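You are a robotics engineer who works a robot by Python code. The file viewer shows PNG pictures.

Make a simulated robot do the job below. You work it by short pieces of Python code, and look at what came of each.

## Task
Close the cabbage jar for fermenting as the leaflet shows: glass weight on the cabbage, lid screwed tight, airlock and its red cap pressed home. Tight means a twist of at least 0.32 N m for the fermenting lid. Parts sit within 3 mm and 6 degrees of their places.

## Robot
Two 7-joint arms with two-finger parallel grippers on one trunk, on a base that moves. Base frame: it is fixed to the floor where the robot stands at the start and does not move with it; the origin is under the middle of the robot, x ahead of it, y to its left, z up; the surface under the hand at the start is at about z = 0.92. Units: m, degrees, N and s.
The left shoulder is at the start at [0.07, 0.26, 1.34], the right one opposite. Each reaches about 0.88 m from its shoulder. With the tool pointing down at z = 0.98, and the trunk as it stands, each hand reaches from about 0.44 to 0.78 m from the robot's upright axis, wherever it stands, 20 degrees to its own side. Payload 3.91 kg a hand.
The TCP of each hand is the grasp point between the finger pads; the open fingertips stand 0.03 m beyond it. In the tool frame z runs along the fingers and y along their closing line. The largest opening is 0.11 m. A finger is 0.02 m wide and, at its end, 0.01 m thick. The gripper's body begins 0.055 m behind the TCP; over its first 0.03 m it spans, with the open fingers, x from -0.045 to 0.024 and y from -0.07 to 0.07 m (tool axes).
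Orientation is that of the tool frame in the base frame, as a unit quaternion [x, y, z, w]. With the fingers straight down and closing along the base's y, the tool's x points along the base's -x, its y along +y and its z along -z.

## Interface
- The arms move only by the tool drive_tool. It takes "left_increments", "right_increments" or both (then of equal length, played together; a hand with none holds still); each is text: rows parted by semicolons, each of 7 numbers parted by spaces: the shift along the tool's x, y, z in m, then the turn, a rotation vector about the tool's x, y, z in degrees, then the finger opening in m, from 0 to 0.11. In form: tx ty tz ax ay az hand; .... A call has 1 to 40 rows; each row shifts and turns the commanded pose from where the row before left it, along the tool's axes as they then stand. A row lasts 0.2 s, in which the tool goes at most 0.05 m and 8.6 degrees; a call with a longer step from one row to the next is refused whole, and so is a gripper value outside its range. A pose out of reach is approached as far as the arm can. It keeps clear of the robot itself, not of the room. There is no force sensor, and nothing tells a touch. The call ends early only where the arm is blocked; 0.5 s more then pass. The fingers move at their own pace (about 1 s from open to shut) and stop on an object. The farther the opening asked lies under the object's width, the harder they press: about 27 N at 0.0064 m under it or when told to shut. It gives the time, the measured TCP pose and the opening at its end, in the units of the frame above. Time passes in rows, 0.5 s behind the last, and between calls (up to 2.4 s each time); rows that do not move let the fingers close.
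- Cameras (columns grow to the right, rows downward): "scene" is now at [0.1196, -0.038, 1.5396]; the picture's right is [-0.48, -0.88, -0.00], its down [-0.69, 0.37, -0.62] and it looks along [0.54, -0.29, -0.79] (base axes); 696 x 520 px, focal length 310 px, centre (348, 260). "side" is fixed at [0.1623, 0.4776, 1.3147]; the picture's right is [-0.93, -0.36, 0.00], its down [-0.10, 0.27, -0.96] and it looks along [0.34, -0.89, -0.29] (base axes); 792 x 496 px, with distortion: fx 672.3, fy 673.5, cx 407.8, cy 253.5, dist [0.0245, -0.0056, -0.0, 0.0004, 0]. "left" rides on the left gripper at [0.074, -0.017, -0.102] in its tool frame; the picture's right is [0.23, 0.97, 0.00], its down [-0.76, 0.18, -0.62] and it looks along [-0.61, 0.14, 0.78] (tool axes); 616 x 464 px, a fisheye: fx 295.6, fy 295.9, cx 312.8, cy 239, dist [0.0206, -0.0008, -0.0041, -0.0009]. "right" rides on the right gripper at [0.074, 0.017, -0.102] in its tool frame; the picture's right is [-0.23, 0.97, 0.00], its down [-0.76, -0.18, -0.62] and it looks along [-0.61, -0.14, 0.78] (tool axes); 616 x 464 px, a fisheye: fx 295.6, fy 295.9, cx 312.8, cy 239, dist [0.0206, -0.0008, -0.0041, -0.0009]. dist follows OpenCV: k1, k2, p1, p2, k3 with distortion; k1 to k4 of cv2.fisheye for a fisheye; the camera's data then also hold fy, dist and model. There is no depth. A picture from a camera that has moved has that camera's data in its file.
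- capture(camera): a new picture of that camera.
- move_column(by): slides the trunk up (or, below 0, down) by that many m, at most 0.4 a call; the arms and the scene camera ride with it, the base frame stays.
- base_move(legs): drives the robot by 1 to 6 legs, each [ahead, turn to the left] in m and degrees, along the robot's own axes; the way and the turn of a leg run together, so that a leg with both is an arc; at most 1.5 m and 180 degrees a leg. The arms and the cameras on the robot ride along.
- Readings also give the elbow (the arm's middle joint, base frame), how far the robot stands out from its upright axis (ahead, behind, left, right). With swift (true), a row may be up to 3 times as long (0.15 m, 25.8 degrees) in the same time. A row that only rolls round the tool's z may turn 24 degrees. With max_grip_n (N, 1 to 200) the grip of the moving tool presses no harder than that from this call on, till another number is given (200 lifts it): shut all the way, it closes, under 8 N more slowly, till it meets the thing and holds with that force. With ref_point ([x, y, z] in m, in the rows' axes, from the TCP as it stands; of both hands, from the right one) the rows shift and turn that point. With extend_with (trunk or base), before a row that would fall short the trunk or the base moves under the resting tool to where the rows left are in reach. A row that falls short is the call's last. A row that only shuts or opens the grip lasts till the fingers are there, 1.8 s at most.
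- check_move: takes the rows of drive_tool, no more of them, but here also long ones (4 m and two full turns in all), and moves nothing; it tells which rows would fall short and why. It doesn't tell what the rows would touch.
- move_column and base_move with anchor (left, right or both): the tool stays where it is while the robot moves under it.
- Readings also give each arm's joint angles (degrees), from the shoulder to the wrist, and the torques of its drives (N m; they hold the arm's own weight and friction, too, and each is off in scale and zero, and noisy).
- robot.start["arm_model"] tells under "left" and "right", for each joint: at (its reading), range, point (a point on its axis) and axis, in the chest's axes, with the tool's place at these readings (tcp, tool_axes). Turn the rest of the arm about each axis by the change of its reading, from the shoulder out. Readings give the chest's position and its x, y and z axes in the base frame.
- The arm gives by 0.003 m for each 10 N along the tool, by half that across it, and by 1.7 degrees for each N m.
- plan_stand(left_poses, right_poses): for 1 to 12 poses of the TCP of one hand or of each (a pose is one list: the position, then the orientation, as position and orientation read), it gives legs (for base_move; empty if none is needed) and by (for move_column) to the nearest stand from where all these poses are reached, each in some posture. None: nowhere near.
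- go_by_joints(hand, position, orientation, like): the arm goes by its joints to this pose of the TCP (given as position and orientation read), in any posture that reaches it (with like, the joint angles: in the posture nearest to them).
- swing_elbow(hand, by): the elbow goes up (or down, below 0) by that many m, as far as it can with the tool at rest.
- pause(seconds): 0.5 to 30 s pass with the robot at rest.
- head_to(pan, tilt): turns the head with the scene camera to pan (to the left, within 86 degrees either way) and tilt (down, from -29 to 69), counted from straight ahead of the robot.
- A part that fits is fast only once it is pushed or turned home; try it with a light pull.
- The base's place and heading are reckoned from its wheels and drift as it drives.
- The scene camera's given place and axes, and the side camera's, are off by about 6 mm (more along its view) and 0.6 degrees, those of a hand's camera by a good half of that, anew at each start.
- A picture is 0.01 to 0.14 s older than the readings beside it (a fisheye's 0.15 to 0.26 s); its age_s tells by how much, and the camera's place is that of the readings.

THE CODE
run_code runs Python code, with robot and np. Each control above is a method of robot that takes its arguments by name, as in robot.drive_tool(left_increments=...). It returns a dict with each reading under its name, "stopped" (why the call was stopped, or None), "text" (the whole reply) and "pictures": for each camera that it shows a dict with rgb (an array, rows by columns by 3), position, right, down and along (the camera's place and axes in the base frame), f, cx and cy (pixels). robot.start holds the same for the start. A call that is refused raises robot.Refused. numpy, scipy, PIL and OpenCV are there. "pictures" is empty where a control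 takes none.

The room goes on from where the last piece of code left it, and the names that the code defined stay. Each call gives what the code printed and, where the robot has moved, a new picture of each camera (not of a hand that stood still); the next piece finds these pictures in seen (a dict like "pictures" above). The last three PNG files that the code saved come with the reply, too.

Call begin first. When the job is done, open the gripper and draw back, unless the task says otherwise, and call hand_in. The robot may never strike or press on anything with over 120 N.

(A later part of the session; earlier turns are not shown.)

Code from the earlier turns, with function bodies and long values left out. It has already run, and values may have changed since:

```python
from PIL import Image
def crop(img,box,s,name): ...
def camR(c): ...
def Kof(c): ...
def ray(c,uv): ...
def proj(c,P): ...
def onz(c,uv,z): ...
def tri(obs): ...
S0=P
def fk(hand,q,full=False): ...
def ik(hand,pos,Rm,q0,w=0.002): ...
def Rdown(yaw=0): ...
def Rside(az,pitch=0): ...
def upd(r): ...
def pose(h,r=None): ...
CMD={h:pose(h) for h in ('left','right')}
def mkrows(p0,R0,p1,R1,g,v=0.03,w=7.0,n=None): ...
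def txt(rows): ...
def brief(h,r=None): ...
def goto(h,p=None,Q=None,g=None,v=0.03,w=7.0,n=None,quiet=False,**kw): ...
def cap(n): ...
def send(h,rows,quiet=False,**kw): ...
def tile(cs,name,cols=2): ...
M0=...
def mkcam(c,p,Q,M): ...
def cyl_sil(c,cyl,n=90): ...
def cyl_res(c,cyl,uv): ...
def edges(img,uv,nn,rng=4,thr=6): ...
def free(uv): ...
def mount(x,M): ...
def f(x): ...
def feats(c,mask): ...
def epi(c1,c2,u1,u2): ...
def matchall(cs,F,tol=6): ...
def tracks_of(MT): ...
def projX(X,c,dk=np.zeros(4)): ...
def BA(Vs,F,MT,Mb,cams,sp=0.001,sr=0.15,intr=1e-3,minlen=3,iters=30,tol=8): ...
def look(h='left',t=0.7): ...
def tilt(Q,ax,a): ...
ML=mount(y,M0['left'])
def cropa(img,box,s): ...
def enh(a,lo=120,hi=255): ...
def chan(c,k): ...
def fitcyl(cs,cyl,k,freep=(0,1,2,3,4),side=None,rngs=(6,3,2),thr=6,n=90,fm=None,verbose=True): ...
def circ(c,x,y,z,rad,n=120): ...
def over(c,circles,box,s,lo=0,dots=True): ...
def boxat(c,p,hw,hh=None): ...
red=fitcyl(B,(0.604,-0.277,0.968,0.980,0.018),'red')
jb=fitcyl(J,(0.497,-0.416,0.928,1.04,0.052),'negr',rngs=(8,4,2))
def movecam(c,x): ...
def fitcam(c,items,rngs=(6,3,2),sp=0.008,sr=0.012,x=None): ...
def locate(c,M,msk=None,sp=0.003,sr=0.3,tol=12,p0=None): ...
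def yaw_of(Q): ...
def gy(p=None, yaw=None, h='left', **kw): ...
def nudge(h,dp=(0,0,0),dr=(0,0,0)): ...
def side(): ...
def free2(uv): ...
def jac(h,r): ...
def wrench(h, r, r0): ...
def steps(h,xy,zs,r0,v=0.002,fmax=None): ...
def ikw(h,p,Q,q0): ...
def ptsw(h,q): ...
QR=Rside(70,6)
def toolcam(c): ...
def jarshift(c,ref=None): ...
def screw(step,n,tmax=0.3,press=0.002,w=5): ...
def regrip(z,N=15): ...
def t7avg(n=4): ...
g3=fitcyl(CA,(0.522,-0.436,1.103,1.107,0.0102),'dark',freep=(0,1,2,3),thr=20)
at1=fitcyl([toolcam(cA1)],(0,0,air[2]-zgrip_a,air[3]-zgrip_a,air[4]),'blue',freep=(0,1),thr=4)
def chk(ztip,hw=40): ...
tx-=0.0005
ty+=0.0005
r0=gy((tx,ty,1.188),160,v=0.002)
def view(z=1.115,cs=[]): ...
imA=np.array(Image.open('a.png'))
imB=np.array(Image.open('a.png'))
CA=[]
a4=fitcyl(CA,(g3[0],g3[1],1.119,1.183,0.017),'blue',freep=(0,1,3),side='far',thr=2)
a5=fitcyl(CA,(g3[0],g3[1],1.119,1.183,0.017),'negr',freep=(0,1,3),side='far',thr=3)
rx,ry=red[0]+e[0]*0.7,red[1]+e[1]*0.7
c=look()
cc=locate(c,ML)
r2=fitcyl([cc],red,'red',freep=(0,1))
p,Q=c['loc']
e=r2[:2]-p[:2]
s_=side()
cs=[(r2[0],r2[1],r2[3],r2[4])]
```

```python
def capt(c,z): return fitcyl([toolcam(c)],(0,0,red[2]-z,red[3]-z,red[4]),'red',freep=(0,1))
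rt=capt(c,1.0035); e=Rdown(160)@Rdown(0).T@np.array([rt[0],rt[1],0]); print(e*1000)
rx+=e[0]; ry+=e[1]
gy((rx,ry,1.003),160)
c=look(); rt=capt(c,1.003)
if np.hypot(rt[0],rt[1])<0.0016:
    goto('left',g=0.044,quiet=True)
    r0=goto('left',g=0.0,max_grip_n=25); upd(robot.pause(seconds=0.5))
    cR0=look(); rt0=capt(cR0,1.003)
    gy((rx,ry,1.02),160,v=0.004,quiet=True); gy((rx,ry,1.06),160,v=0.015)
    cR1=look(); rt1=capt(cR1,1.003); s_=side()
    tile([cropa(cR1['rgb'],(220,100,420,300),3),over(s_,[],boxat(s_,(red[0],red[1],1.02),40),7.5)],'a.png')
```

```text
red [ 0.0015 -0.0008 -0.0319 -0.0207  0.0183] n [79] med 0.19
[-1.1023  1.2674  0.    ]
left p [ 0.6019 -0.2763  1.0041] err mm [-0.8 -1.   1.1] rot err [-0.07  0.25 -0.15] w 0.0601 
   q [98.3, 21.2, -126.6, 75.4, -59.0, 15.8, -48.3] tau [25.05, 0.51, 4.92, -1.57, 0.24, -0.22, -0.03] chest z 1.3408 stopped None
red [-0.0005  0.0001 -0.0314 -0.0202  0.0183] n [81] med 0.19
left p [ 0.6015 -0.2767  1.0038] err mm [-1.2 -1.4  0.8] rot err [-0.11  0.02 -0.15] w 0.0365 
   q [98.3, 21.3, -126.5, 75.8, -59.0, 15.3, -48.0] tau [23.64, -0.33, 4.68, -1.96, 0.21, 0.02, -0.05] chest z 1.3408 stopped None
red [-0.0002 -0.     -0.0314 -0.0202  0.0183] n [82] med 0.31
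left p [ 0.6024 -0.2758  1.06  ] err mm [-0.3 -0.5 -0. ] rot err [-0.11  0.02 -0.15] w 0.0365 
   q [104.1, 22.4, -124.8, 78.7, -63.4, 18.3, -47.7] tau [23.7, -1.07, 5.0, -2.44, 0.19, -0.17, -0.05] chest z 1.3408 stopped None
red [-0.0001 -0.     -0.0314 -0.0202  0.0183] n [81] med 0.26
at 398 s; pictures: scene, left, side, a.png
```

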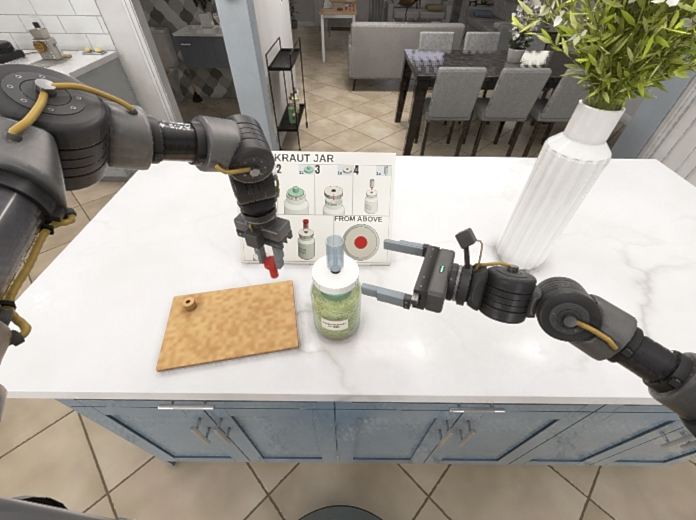

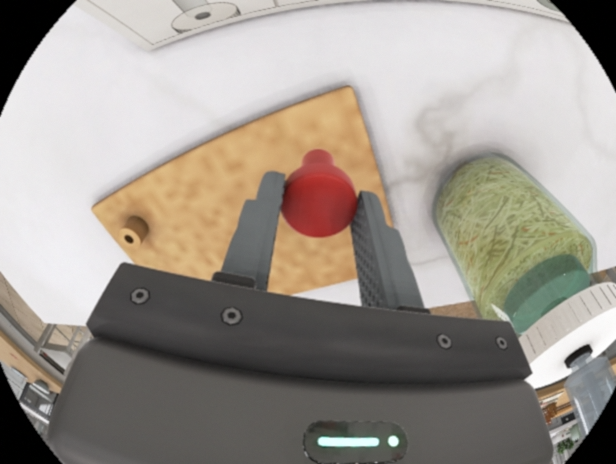

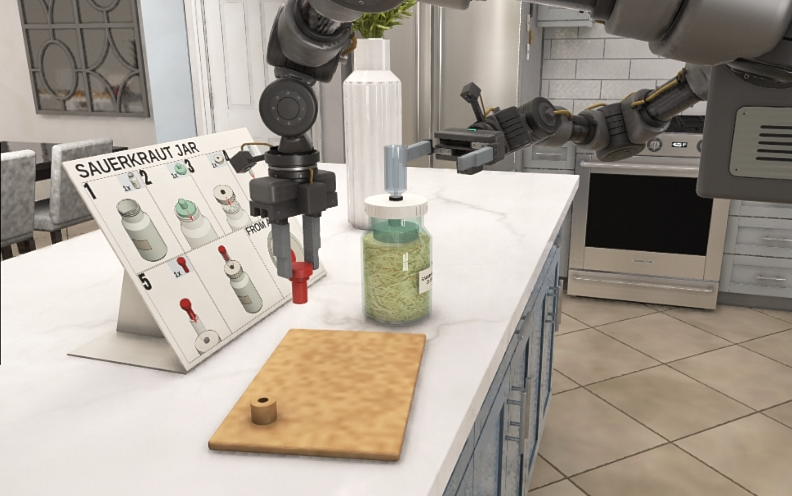

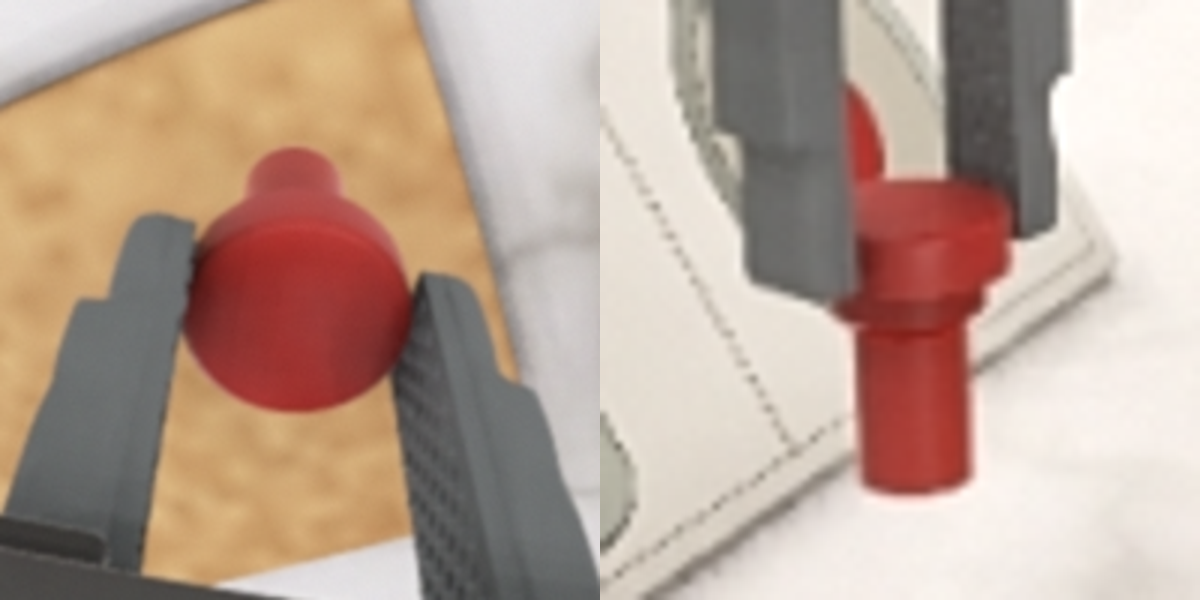

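```python
gy((rx,ry,1.29),160,v=0.025,quiet=True)
tx,ty=a4[0]+0.0005,a4[1]
gy((tx,ty,1.29),160,v=0.02,quiet=True)
gy((tx,ty,1.260),160,v=0.006)
def capcheck(zc=1.183):
    c=look(); cc=locate(c,ML); p,Q=c['loc']; cr=cap('right'); s_=side()
    crc=mkcam(cr,*cr['cmd'],M0['right']); 
    x=fitcam(crc,[(g3,'dark','near'),((a4[0],a4[1],1.119,1.1832,0.017),'blue','far')],rngs=(6,3,2),sp=0.001,sr=0.004); crc=movecam(crc,x)
    l_=fitcyl([cc],(g3[0],g3[1],1.085,1.1028,0.047),'bright',freep=(0,1),rngs=(3,2),thr=4,fm=free2)
    end=p+Q@Rdown(0).T@np.array([rt1[0],rt1[1],-0.071]); print('cap end',end,(end[:2]-a4[:2])*1000,(end[:2]-l_[:2])*1000)
    axis=[(a4[0],a4[1],1.1832,0.017),(a4[0],a4[1],end[2],0.010),(a4[0],a4[1],end[2]+0.0396,0.0183)]
    tile([over(cc,axis,(245,100,395,250),4),over(crc,axis,boxat(crc,(a4[0],a4[1],zc),60),5),over(s_,axis,boxat(s_,(a4[0],a4[1],zc),30),10)],'a.png',3)
    return c,cc,crc,end
c,cc,crc,end=capcheck(1.19)
```

```text
left p [ 0.5237 -0.4343  1.2594] err mm [ 0.8 -0.4 -0.6] rot err [-0.11  0.02 -0.15] w 0.0365 
   q [127.5, 6.4, -119.0, 87.1, -68.0, 38.3, -25.8] tau [21.33, 3.01, 4.4, -4.11, 0.19, -0.19, 0.03] chest z 1.3412 stopped None
loc n 54 inl 43 dp [-0.  -0.5 -1.7] dr [ 0.13 -0.05 -0.25] sd [0.8 0.7 0.7]
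cam [ 0.0183 -2.056   0.6385] [ 0.0348 -0.4768 -0.0139] [44, 31] 0.13
bright [ 0.5218 -0.4339  1.085   1.1028  0.047 ] n [74] med 0.18
cap end [ 0.5231 -0.4342  1.1873] [ 0.6983 -0.3144] [ 1.236  -0.2655]
at 406 s; pictures: scene, left, side, a.png
```

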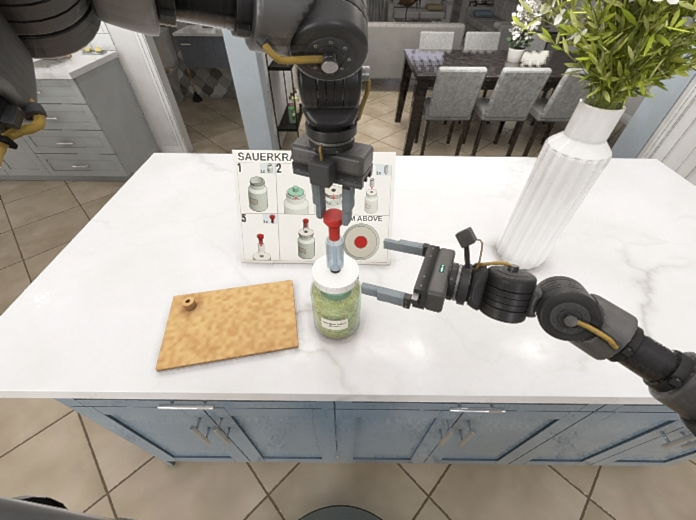

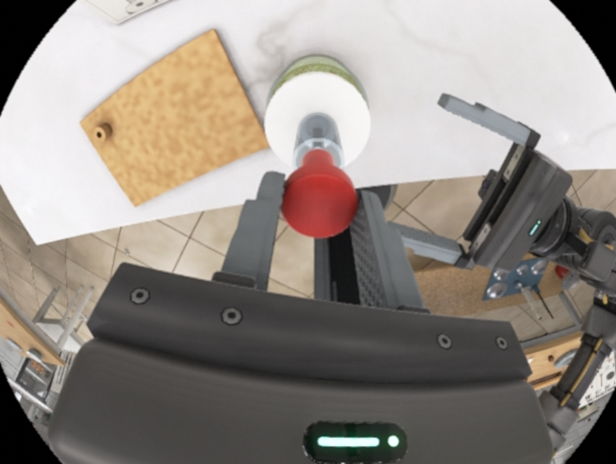

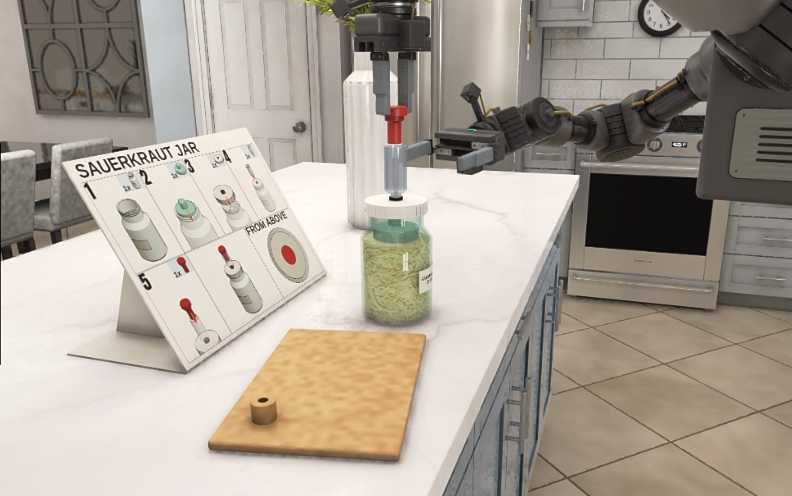

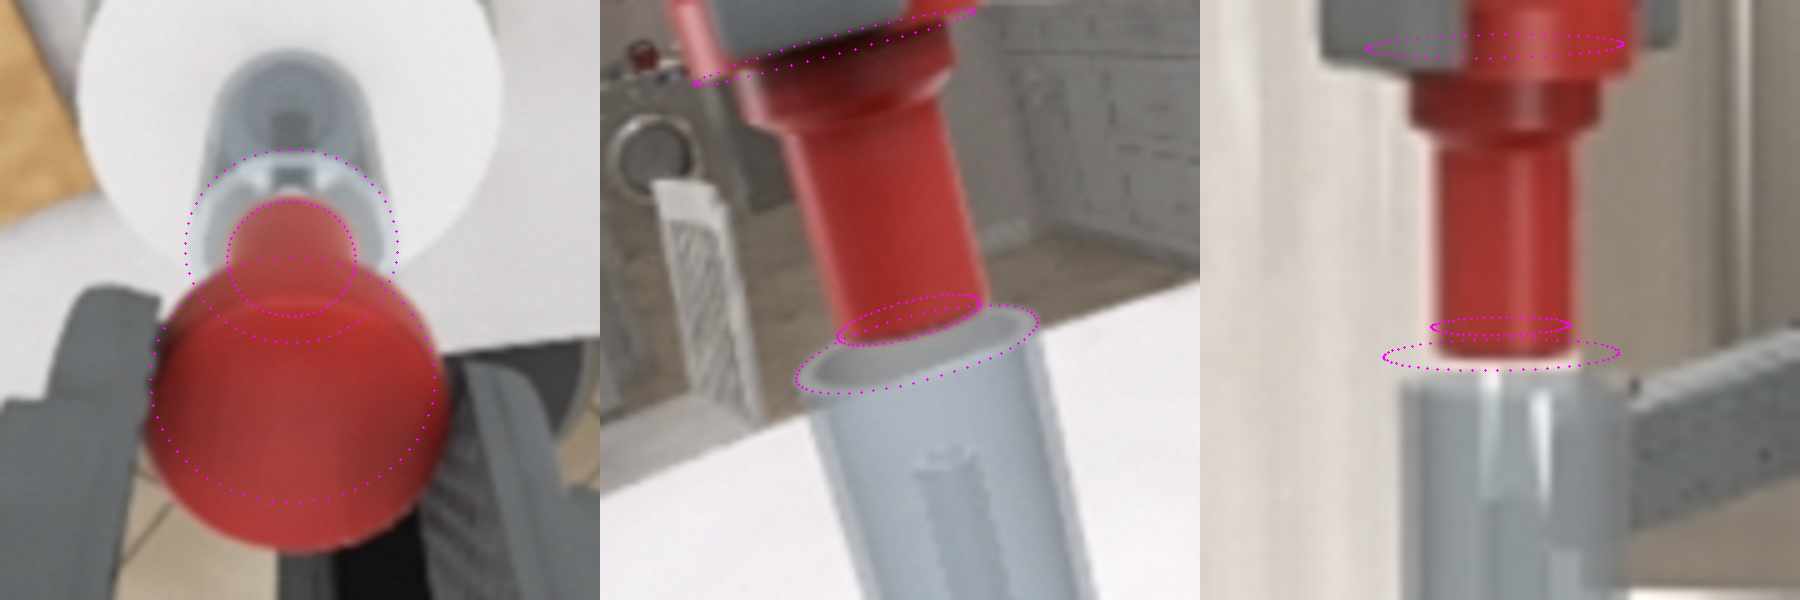

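```python
tx-=0.0009
r0=gy((tx,ty,1.255),160,v=0.003)
steps('left',(tx,ty),[1.248,1.242,1.238,1.234,1.230,1.227],r0,fmax=6,v=0.003)
c,cc,crc,end=capcheck(1.185)
```

```text
left p [ 0.5219 -0.4342  1.2567] err mm [-0.1 -0.3  1.7] rot err [-0.11  0.02 -0.15] w 0.0365 
   q [127.2, 6.5, -118.8, 87.6, -67.8, 37.8, -25.3] tau [20.7, 3.01, 4.67, -3.69, 0.19, -0.26, -0.03] chest z 1.3412 stopped None
z 1.2480 lag mm [0.2 0.3 0.8] F [ 1.  -0.4  1. ] M [ 0.34  0.37 -0.1 ] w 0.0365
z 1.2420 lag mm [-0.7 -0.8 -0.1] F [-1.3 -1.1  0.5] M [ 0.26 -0.24  0.04] w 0.0365
z 1.2380 lag mm [ 0.4 -1.6  0.2] F [-1.  -1.   0.3] M [ 0.28 -0.07  0.02] w 0.0365
z 1.2340 lag mm [ 0.2 -0.   1.9] F [-0.2 -0.3  1.4] M [ 0.1  -0.01 -0.  ] w 0.0365
z 1.2300 lag mm [-0.1 -0.3  0.5] F [ 0.7 -1.6  1. ] M [ 0.5   0.33 -0.04] w 0.0365
z 1.2270 lag mm [-0.2 -0.2  0.8] F [ 0.3 -0.5  0.3] M [ 0.09  0.23 -0.03] w 0.0365
loc n 59 inl 52 dp [-0.4 -0.3 -0.2] dr [ 0.15  0.01 -0.21] sd [0.6 0.6 0.6]
cam [ 0.3158 -1.5461  0.513 ] [ 0.0091 -0.3333 -0.072 ] [44, 26] 0.16
bright [ 0.5222 -0.4339  1.085   1.1028  0.047 ] n [69] med 0.17
cap end [ 0.5217 -0.4341  1.1558] [-0.6662 -0.1774] [-0.5394 -0.1713]
at 411 s; pictures: scene, left, side, a.png
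```

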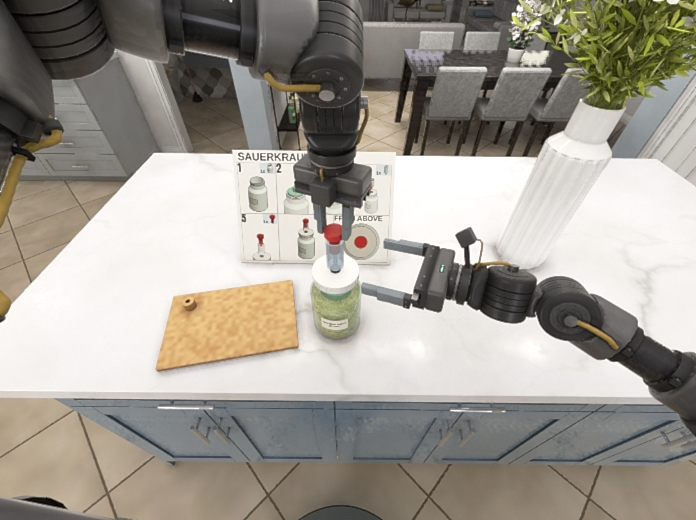

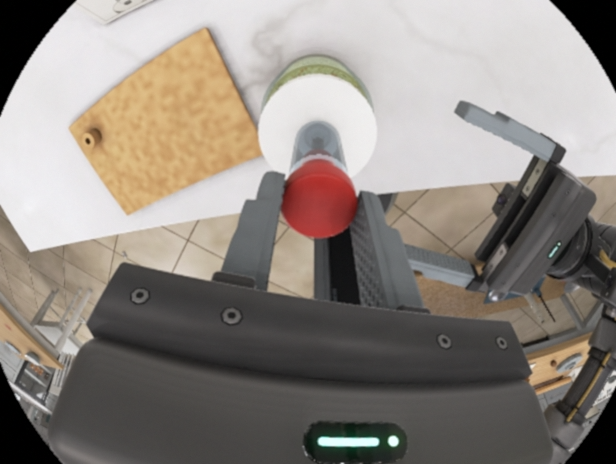

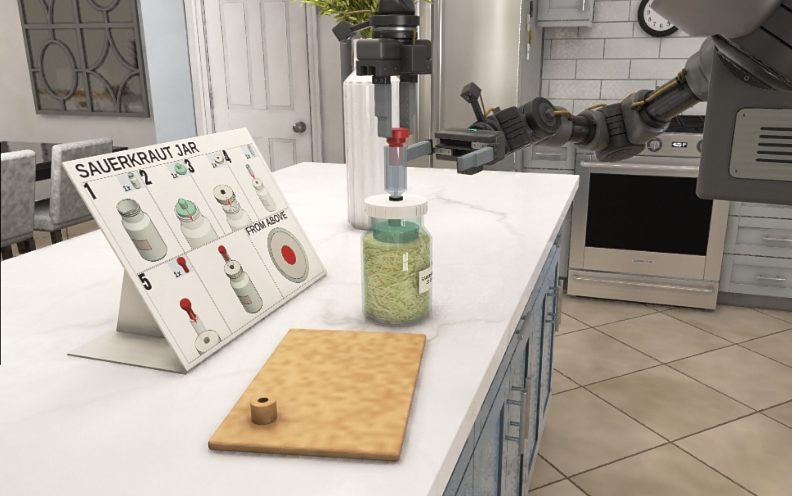

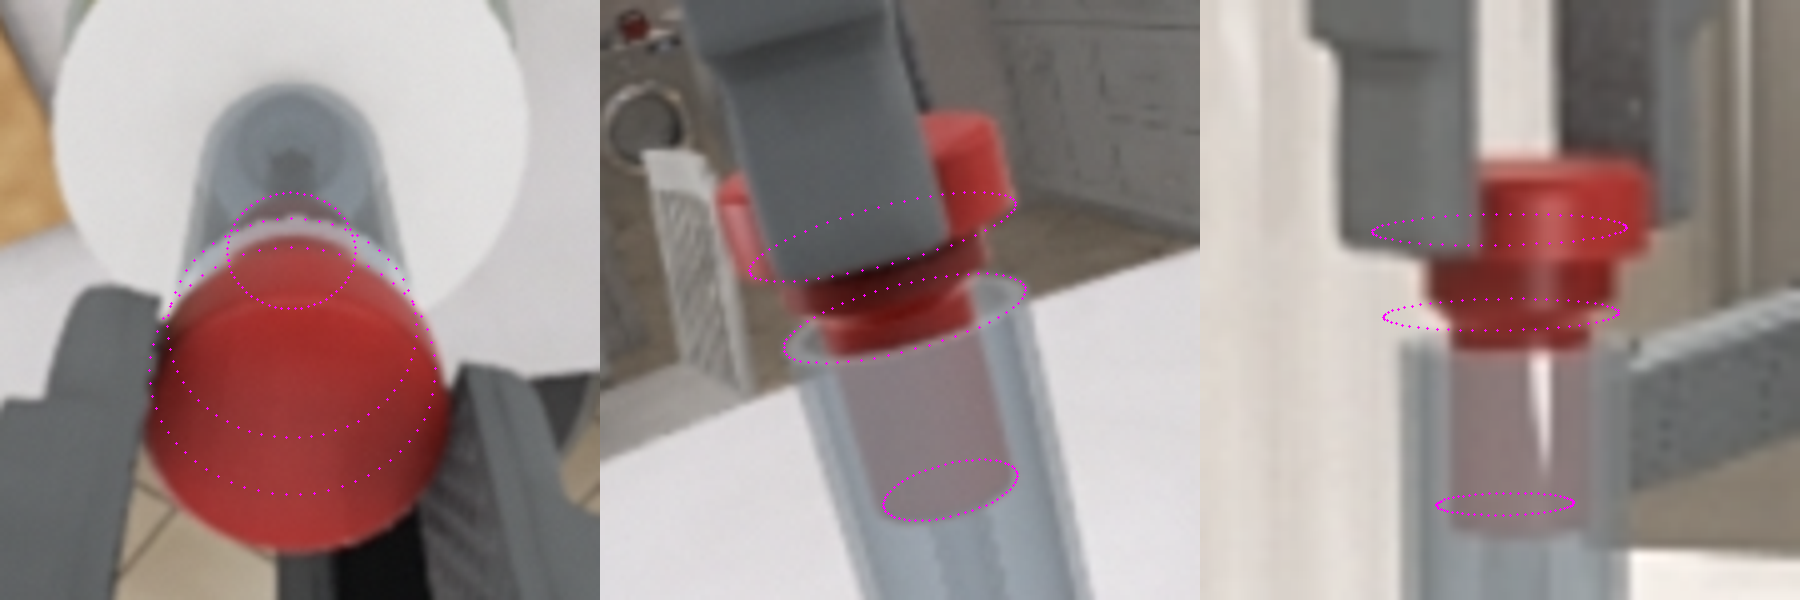

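```python
tx+=0.0005
steps('left',(tx,ty),[1.224,1.221,1.218,1.216,1.214,1.212,1.210,1.2085,1.207,1.206],r0,fmax=19)
upd(robot.pause(seconds=0.5))
c,cc,crc,end=capcheck(1.185); imA=np.array(Image.open('a.png')); rt2=capt(c,1.003)
```

```text
z 1.2240 lag mm [-0.9 -0.2  1.3] F [ 0.9 -1.6 -1.3] M [0.36 0.09 0.03] w 0.0365
z 1.2210 lag mm [-1.4  1.1  0.2] F [-1.5 -0.5  0.6] M [ 0.14 -0.19 -0.06] w 0.0365
z 1.2180 lag mm [ 1.  -0.5  0.3] F [-1.6 -0.1  0.4] M [ 0.15 -0.28  0.01] w 0.0365
z 1.2160 lag mm [-0.8 -0.2  2. ] F [-1.6  0.4  1. ] M [-0.15 -0.17  0.05] w 0.0365
z 1.2140 lag mm [0.6 0.9 1. ] F [-0.4 -2.9 -3. ] M [0.43 0.14 0.05] w 0.0365
z 1.2120 lag mm [0.5 0.8 2.9] F [-0.2 -2.3 -6.9] M [0.36 0.1  0.03] w 0.0365
z 1.2100 lag mm [0.4 0.9 4.9] F [-1.7  0.8 -9.3] M [-0.   -0.19  0.04] w 0.0365
z 1.2085 lag mm [0.3 1.  6.4] F [ -2.3   0.1 -12.1] M [ 0.13 -0.17 -0.  ] w 0.0365
z 1.2070 lag mm [0.3 0.9 7.9] F [ -1.   -2.7 -14.2] M [ 0.46  0.11 -0.02] w 0.0365
z 1.2060 lag mm [0.3 0.8 8.9] F [ -1.5  -3.2 -18. ] M [0.35 0.07 0.07] w 0.0365
loc n 63 inl 52 dp [ 0.1 -0.9  6.9] dr [ 0.11 -0.14 -0.04] sd [0.6 0.5 0.6]
cam [-4.6067 -1.3976 -0.0426] [-0.0529 -1.9903  0.0047] [44, 7] 0.09
bright [ 0.5225 -0.4339  1.085   1.1028  0.047 ] n [64] med 0.26
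cap end [ 0.5228 -0.4346  1.1419] [ 0.4559 -0.742 ] [ 0.2896 -0.7372]
red [-0.0001  0.     -0.0314 -0.0202  0.0183] n [90] med 0.28
at 418 s; pictures: scene, left, side, a.png
```

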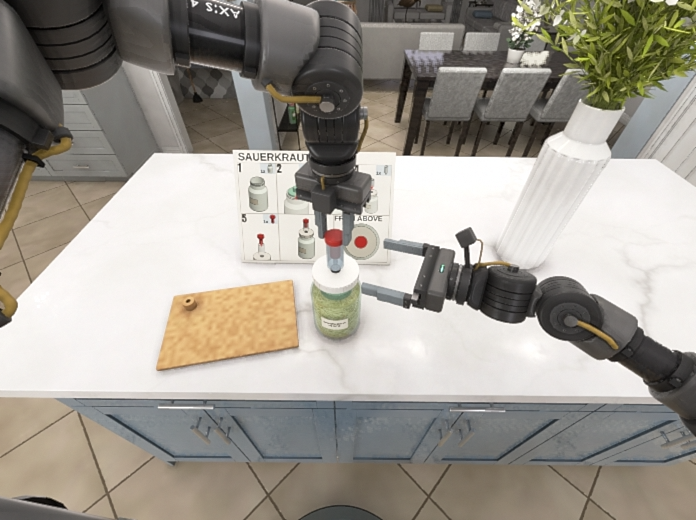

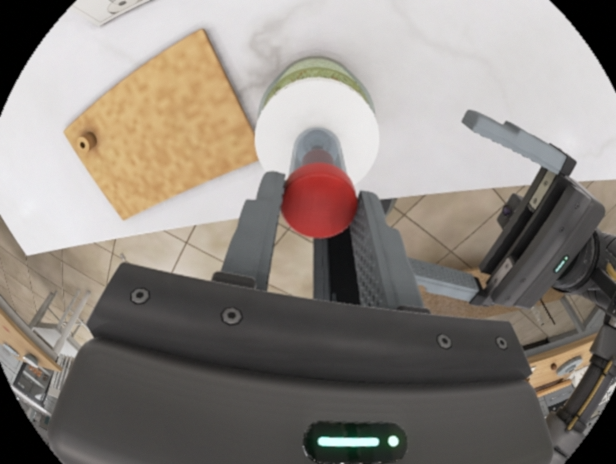

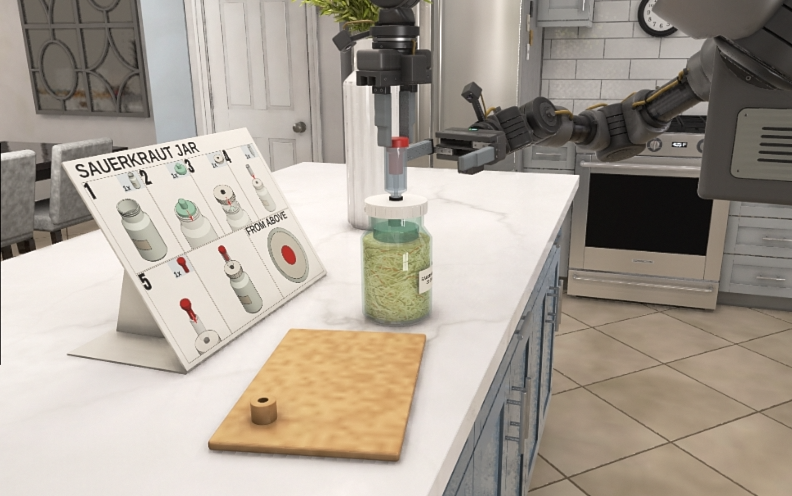

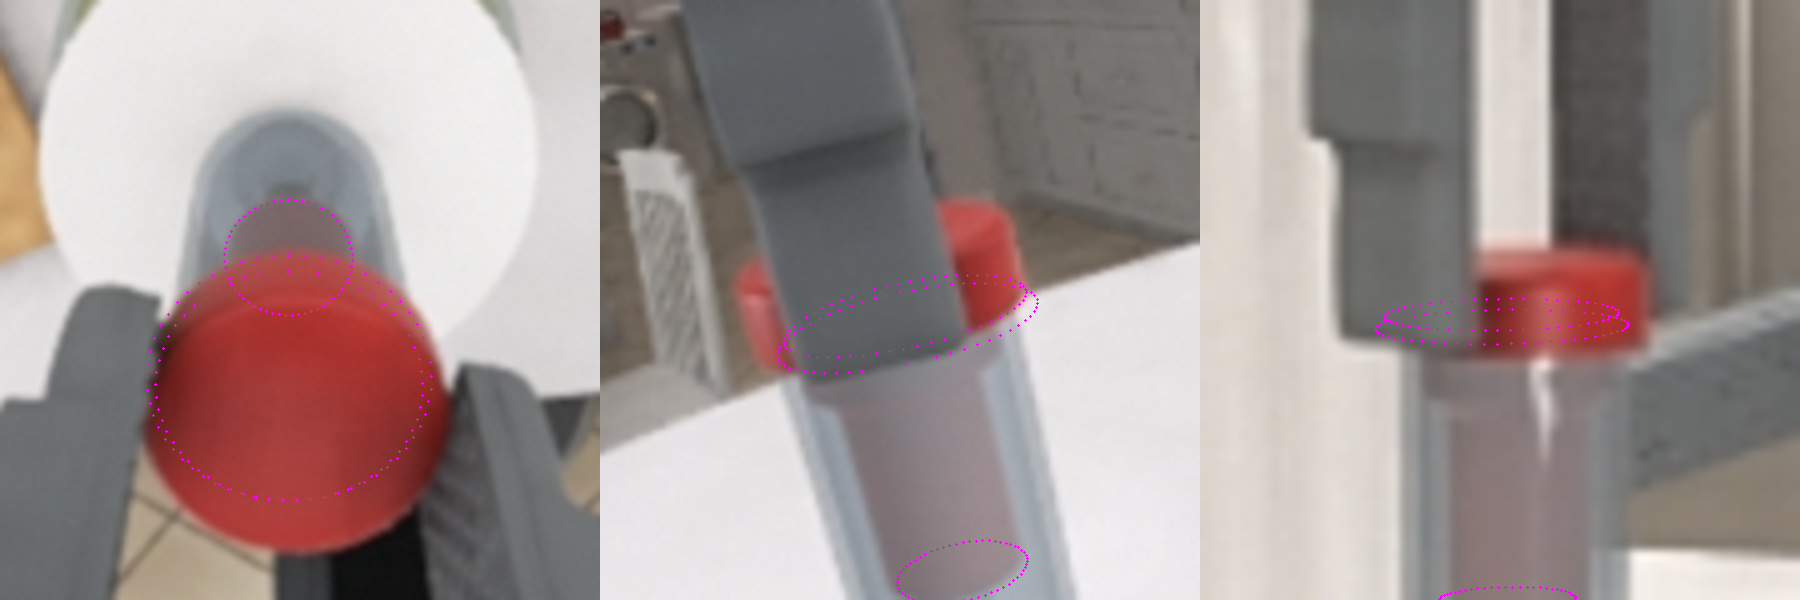

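```python
steps('left',(tx,ty),[1.211,1.2145,1.2157,1.2165],r0)
for i in range(3): print(wrench('left',upd(robot.pause(seconds=0.5)),r0)[:3].round(1),pose('left')[0])
cr=cap('right'); s_=side()
tile([cropa(cr['rgb'],(240,40,390,210),4),cropa(s_['rgb'],(366,130,426,198),10)],'a.png')
```

```text
z 1.2110 lag mm [0.4 0.8 3.9] F [-1.9 -1.2 -7.1] M [ 0.14 -0.1   0.01] w 0.0365
z 1.2145 lag mm [0.6 0.9 0.6] F [-1.5 -0.9 -0.9] M [ 0.31 -0.14 -0.05] w 0.0365
z 1.2157 lag mm [ 0.7  0.9 -0.5] F [-0.7 -0.5  3. ] M [ 0.3   0.16 -0.09] w 0.0365
z 1.2165 lag mm [ 0.7  0.9 -1.3] F [-1.7  0.1  5.2] M [ 0.06 -0.29 -0.1 ] w 0.0365
[ 0.6 -1.3  6.2] [ 0.5234 -0.433   1.2152]
[ 1.3 -1.2  6.9] [ 0.5234 -0.433   1.2152]
[ 1.6 -1.4  7.2] [ 0.5234 -0.433   1.2152]
at 422 s; pictures: scene, side, a.png
```

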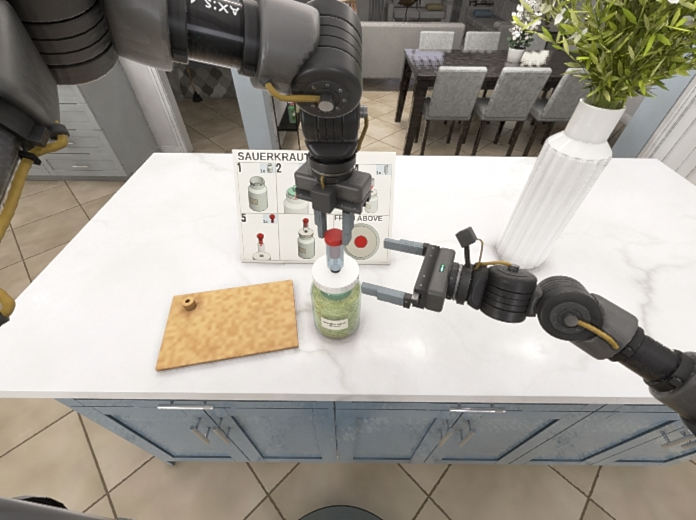

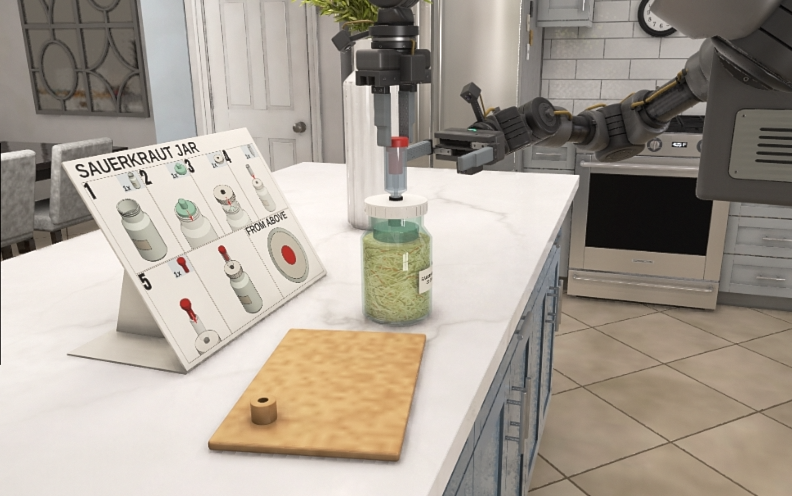

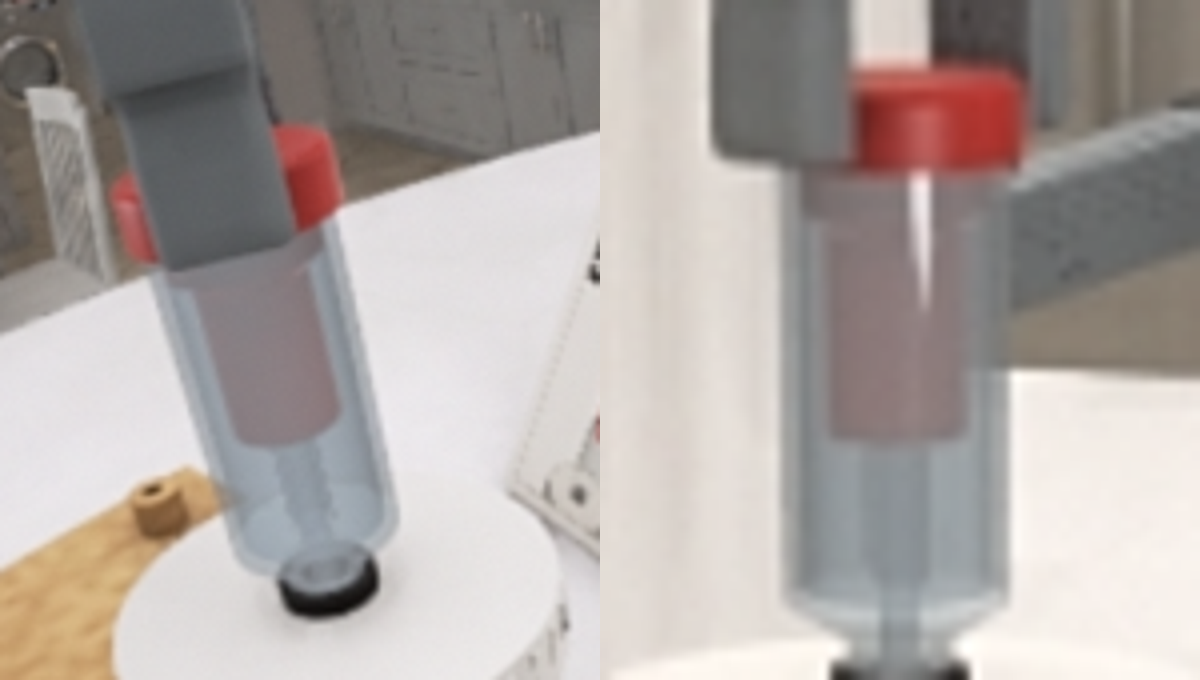

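```python
steps('left',(tx,ty),[1.211,1.2145],r0)
goto('left',g=0.08,quiet=True)
gy((tx,ty,1.27),160,v=0.008,quiet=True)
CA=[]
for yaw in (160,260):
    gy((tx,ty,1.27),yaw,g=0.11,quiet=True); c=look(); CA.append(locate(c,ML))
r5=fitcyl(CA,(a4[0],a4[1],1.183,1.194,0.0183),'red',freep=(0,1,3),side='far')
l5=fitcyl(CA,(g3[0],g3[1],1.085,1.1028,0.047),'bright',freep=(0,1),rngs=(3,2),thr=4)
gy((0.47,-0.22,1.27),200,quiet=True)
# weight through the glass, from two sides with the right camera
goto('right',CMD['right'][0]-0.02*QR[:,2],v=0.01,quiet=True)
goto('right',CMD['right'][0]+[0,0,-0.12],v=0.015,quiet=True)
cr=look('right'); crc=mkcam(cr,*cr['cmd'],M0['right'])
x=fitcam(crc,[((g3[0],g3[1],*jb[2:]),'negr',None),(g3,'dark','near')],rngs=(6,3,2),sp=0.001,sr=0.004); crc=movecam(crc,x)
s_=side()
cs=[(g3[0],g3[1],1.0448,0.035),(g3[0],g3[1],1.061,0.035),(g3[0],g3[1],1.083,0.012),(g3[0],g3[1],1.085,0.047),(g3[0],g3[1],1.1028,0.047)]
tile([over(crc,cs,boxat(crc,(g3[0],g3[1],1.06),100),4),over(s_,[],boxat(s_,(g3[0],g3[1],1.11),80),5)],'a.png')
```

```text
z 1.2110 lag mm [0.4 1.2 4.1] F [-2.2  0.8 -8. ] M [ 0.16 -0.03 -0.06] w 0.0365
z 1.2145 lag mm [0.6 1.2 0.7] F [-1.6  1.8  1.5] M [ 0.28  0.05 -0.08] w 0.0365
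loc n 69 inl 52 dp [-0.  -1.1  0.1] dr [ 0.11  0.   -0.  ] sd [0.6 0.7 0.7]
loc n 65 inl 54 dp [ 0.1  0.  -1.3] dr [ 0.15  0.01 -0.01] sd [0.6 0.7 0.3]
red [ 0.5226 -0.4342  1.183   1.1933  0.0183] n [52, 52] med 0.11
bright [ 0.5226 -0.434   1.085   1.1028  0.047 ] n [68, 70] med 0.15
cam [2.4369 3.2497 3.1854] [-0.9605  0.0876 -0.0286] [66, 44] 0.37
at 439 s; pictures: scene, right, left, side, a.png
```

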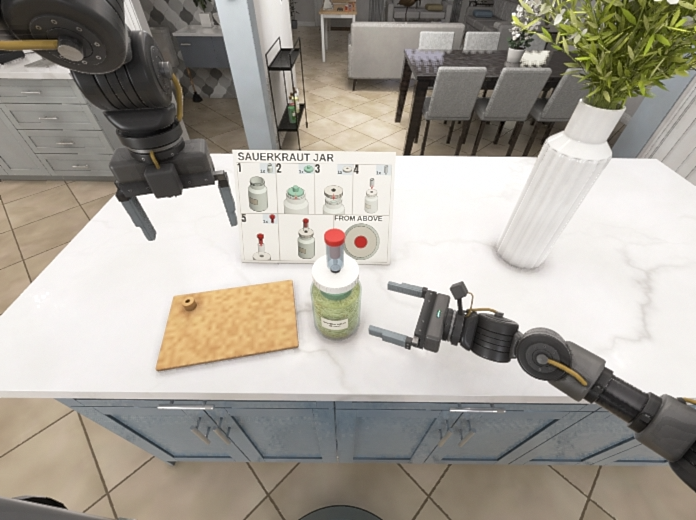

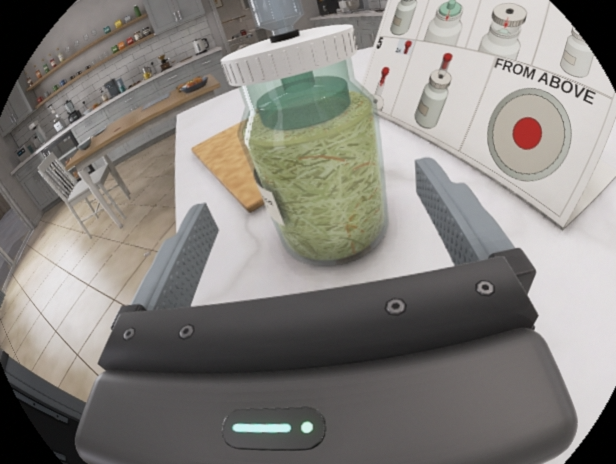

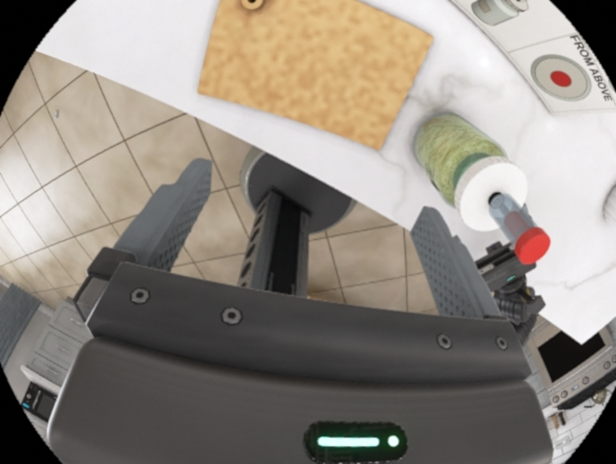

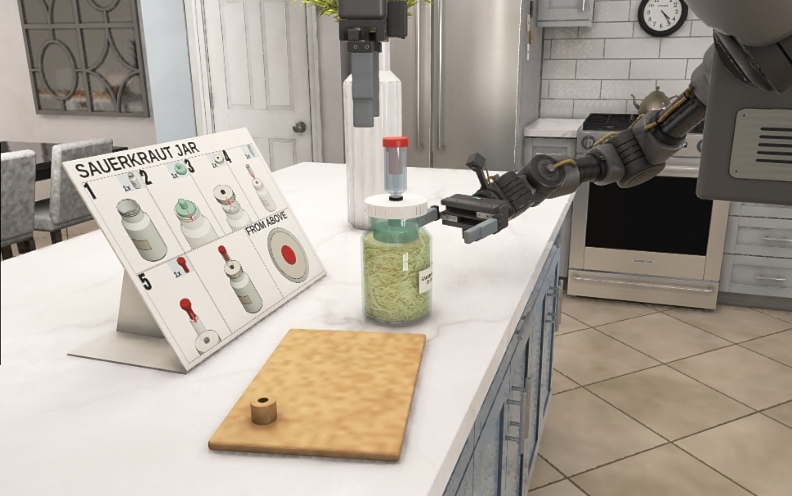

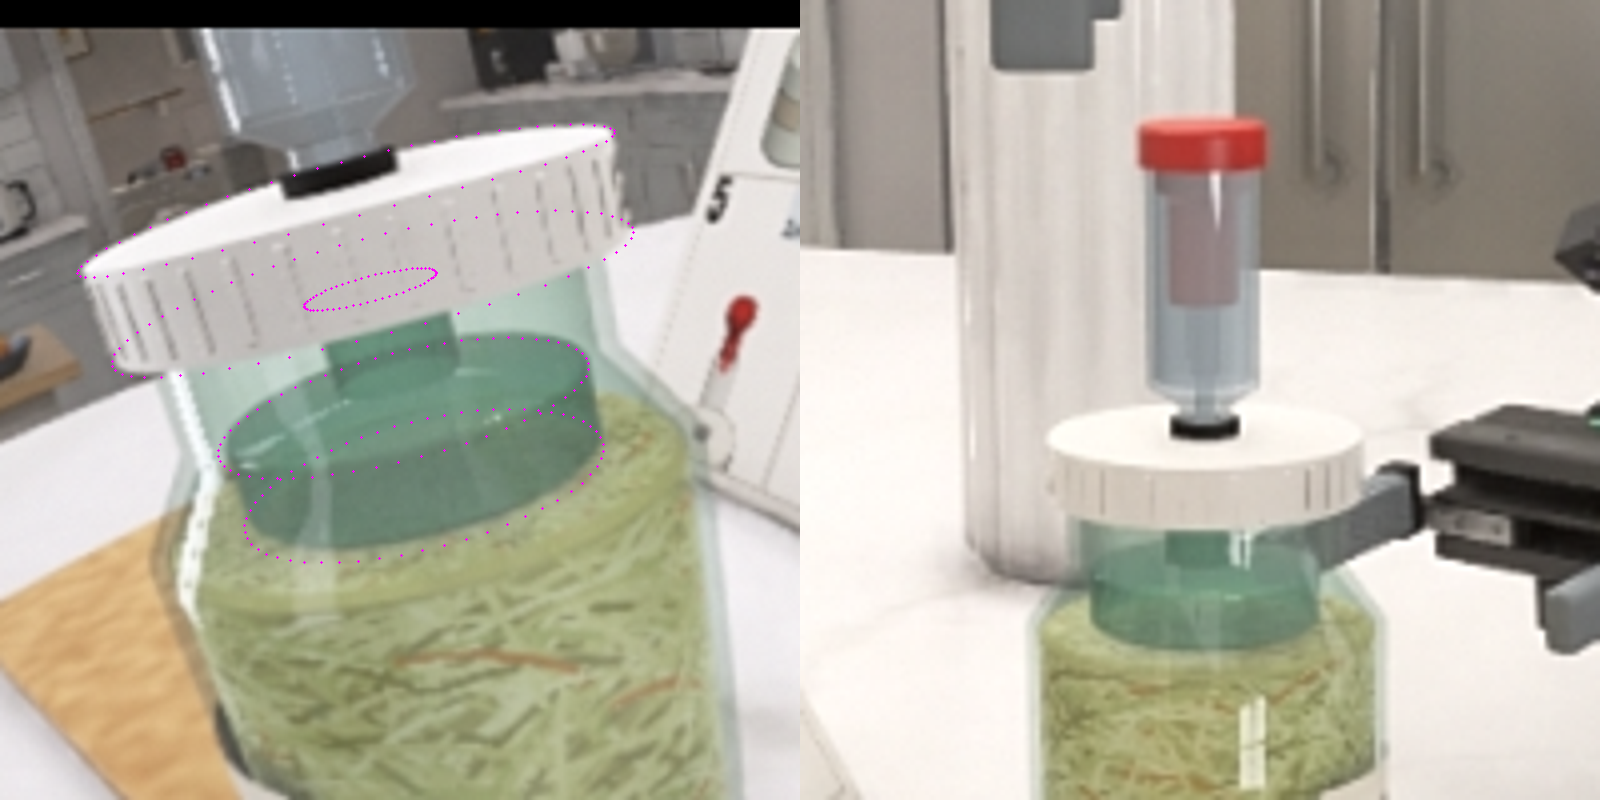

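```python
goto('right',CMD['right'][0]-0.10*QR[:,2]+[0,0,0.13],v=0.02)
gy((0.44,-0.17,1.27),200)
upd(robot.pause(seconds=2.0))
s_=side(); tile([cropa(S0['side']['rgb'],(50,110,480,480),1.8),cropa(s_['rgb'],(50,110,480,480),1.8)],'a.png')
```

```text
right p [ 0.4453 -0.6473  1.1784] err mm [ 0.5 -0.5 -0.3] rot err [ 0.01  0.05 -0.01] w 0.1099 
   q [49.0, 55.7, -59.1, 119.5, -19.0, 13.3, -113.3] tau [13.07, 4.99, 5.88, 1.79, 2.17, 0.76, 0.02] chest z 1.3393 stopped None
left p [ 0.4389 -0.1687  1.269 ] err mm [-1.1  1.3 -1. ] rot err [ 0.13 -0.09  0.28] w 0.1097 
   q [146.1, 43.6, -132.8, 120.0, -71.7, 32.6, 2.6] tau [14.47, -6.57, 4.65, -2.95, 0.07, -0.12, 0.01] chest z 1.3393 stopped None
at 445 s; pictures: scene, right, left, side, a.png
```

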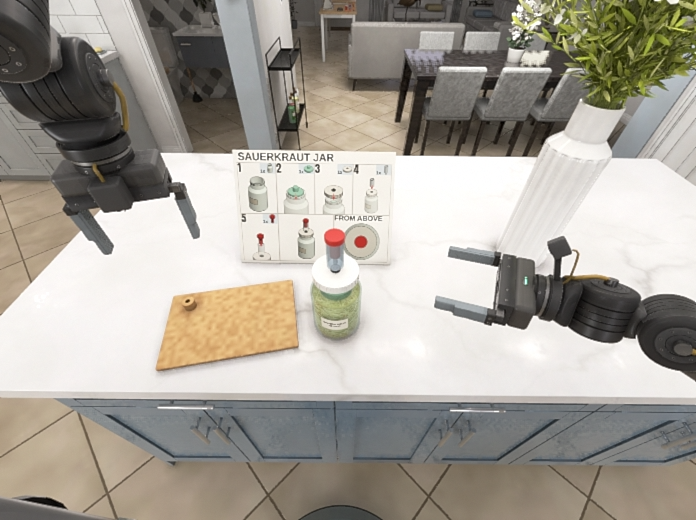

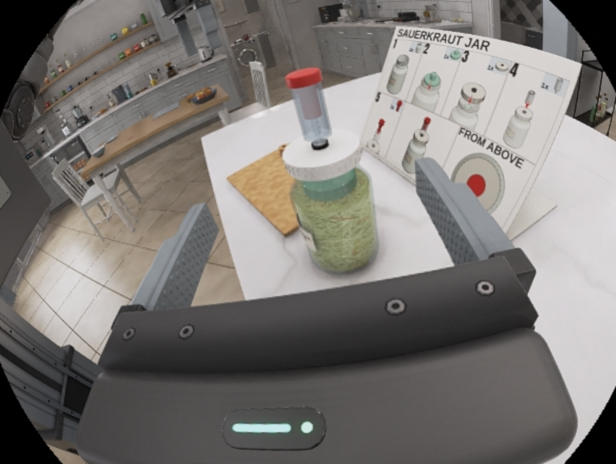

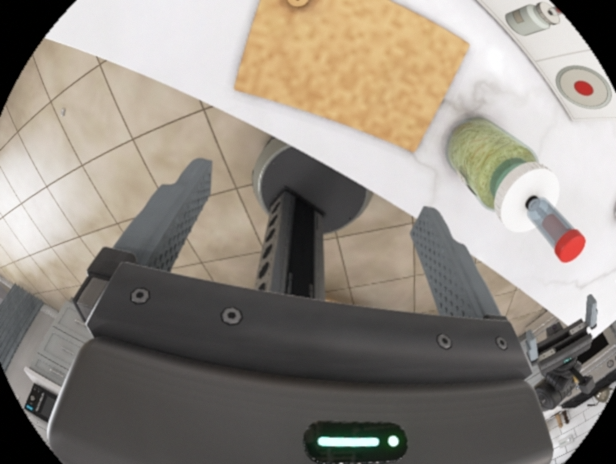

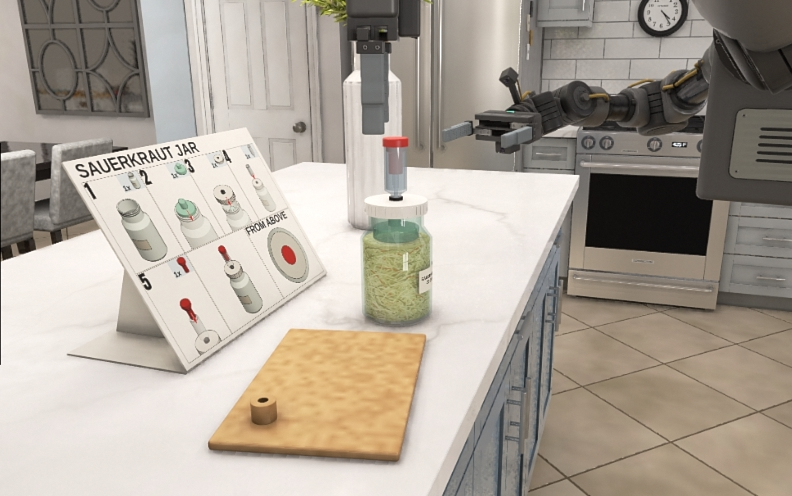

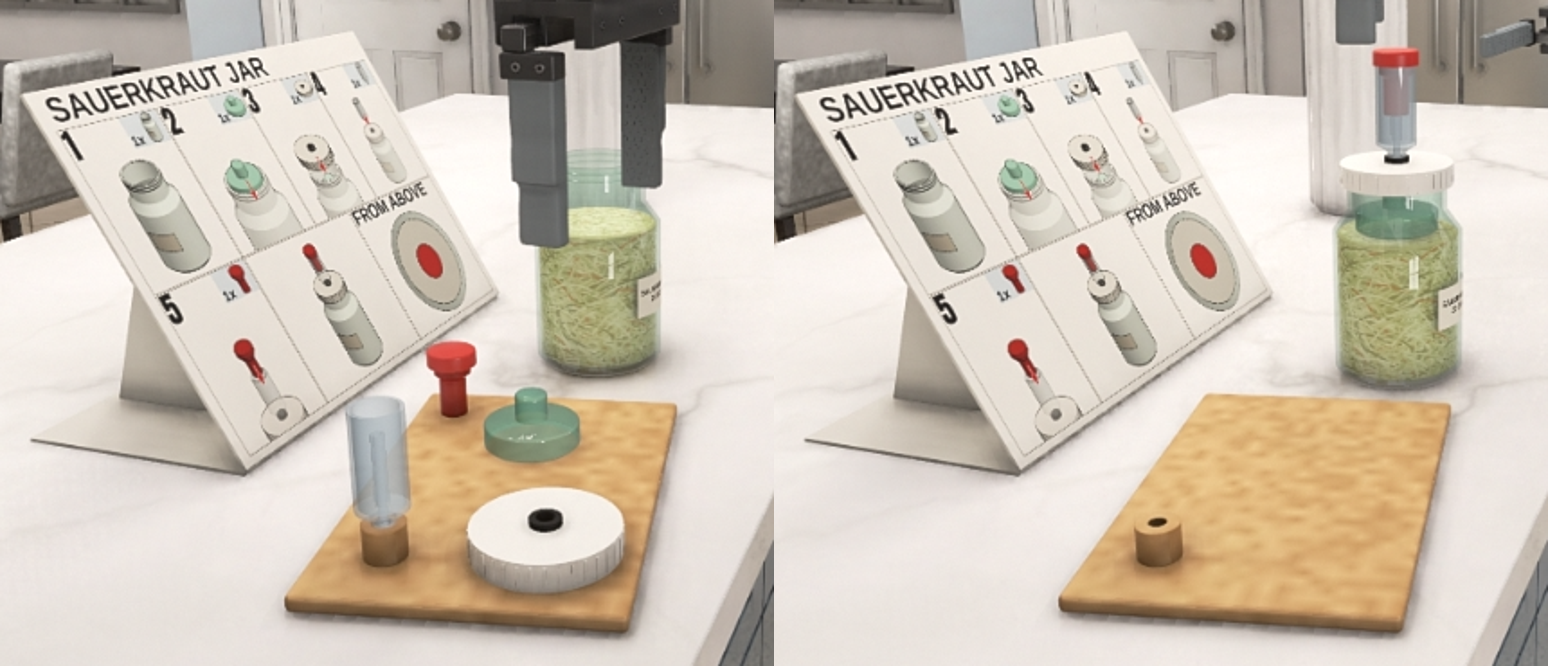

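Request:
hand_in()

```text
Handed in.
```

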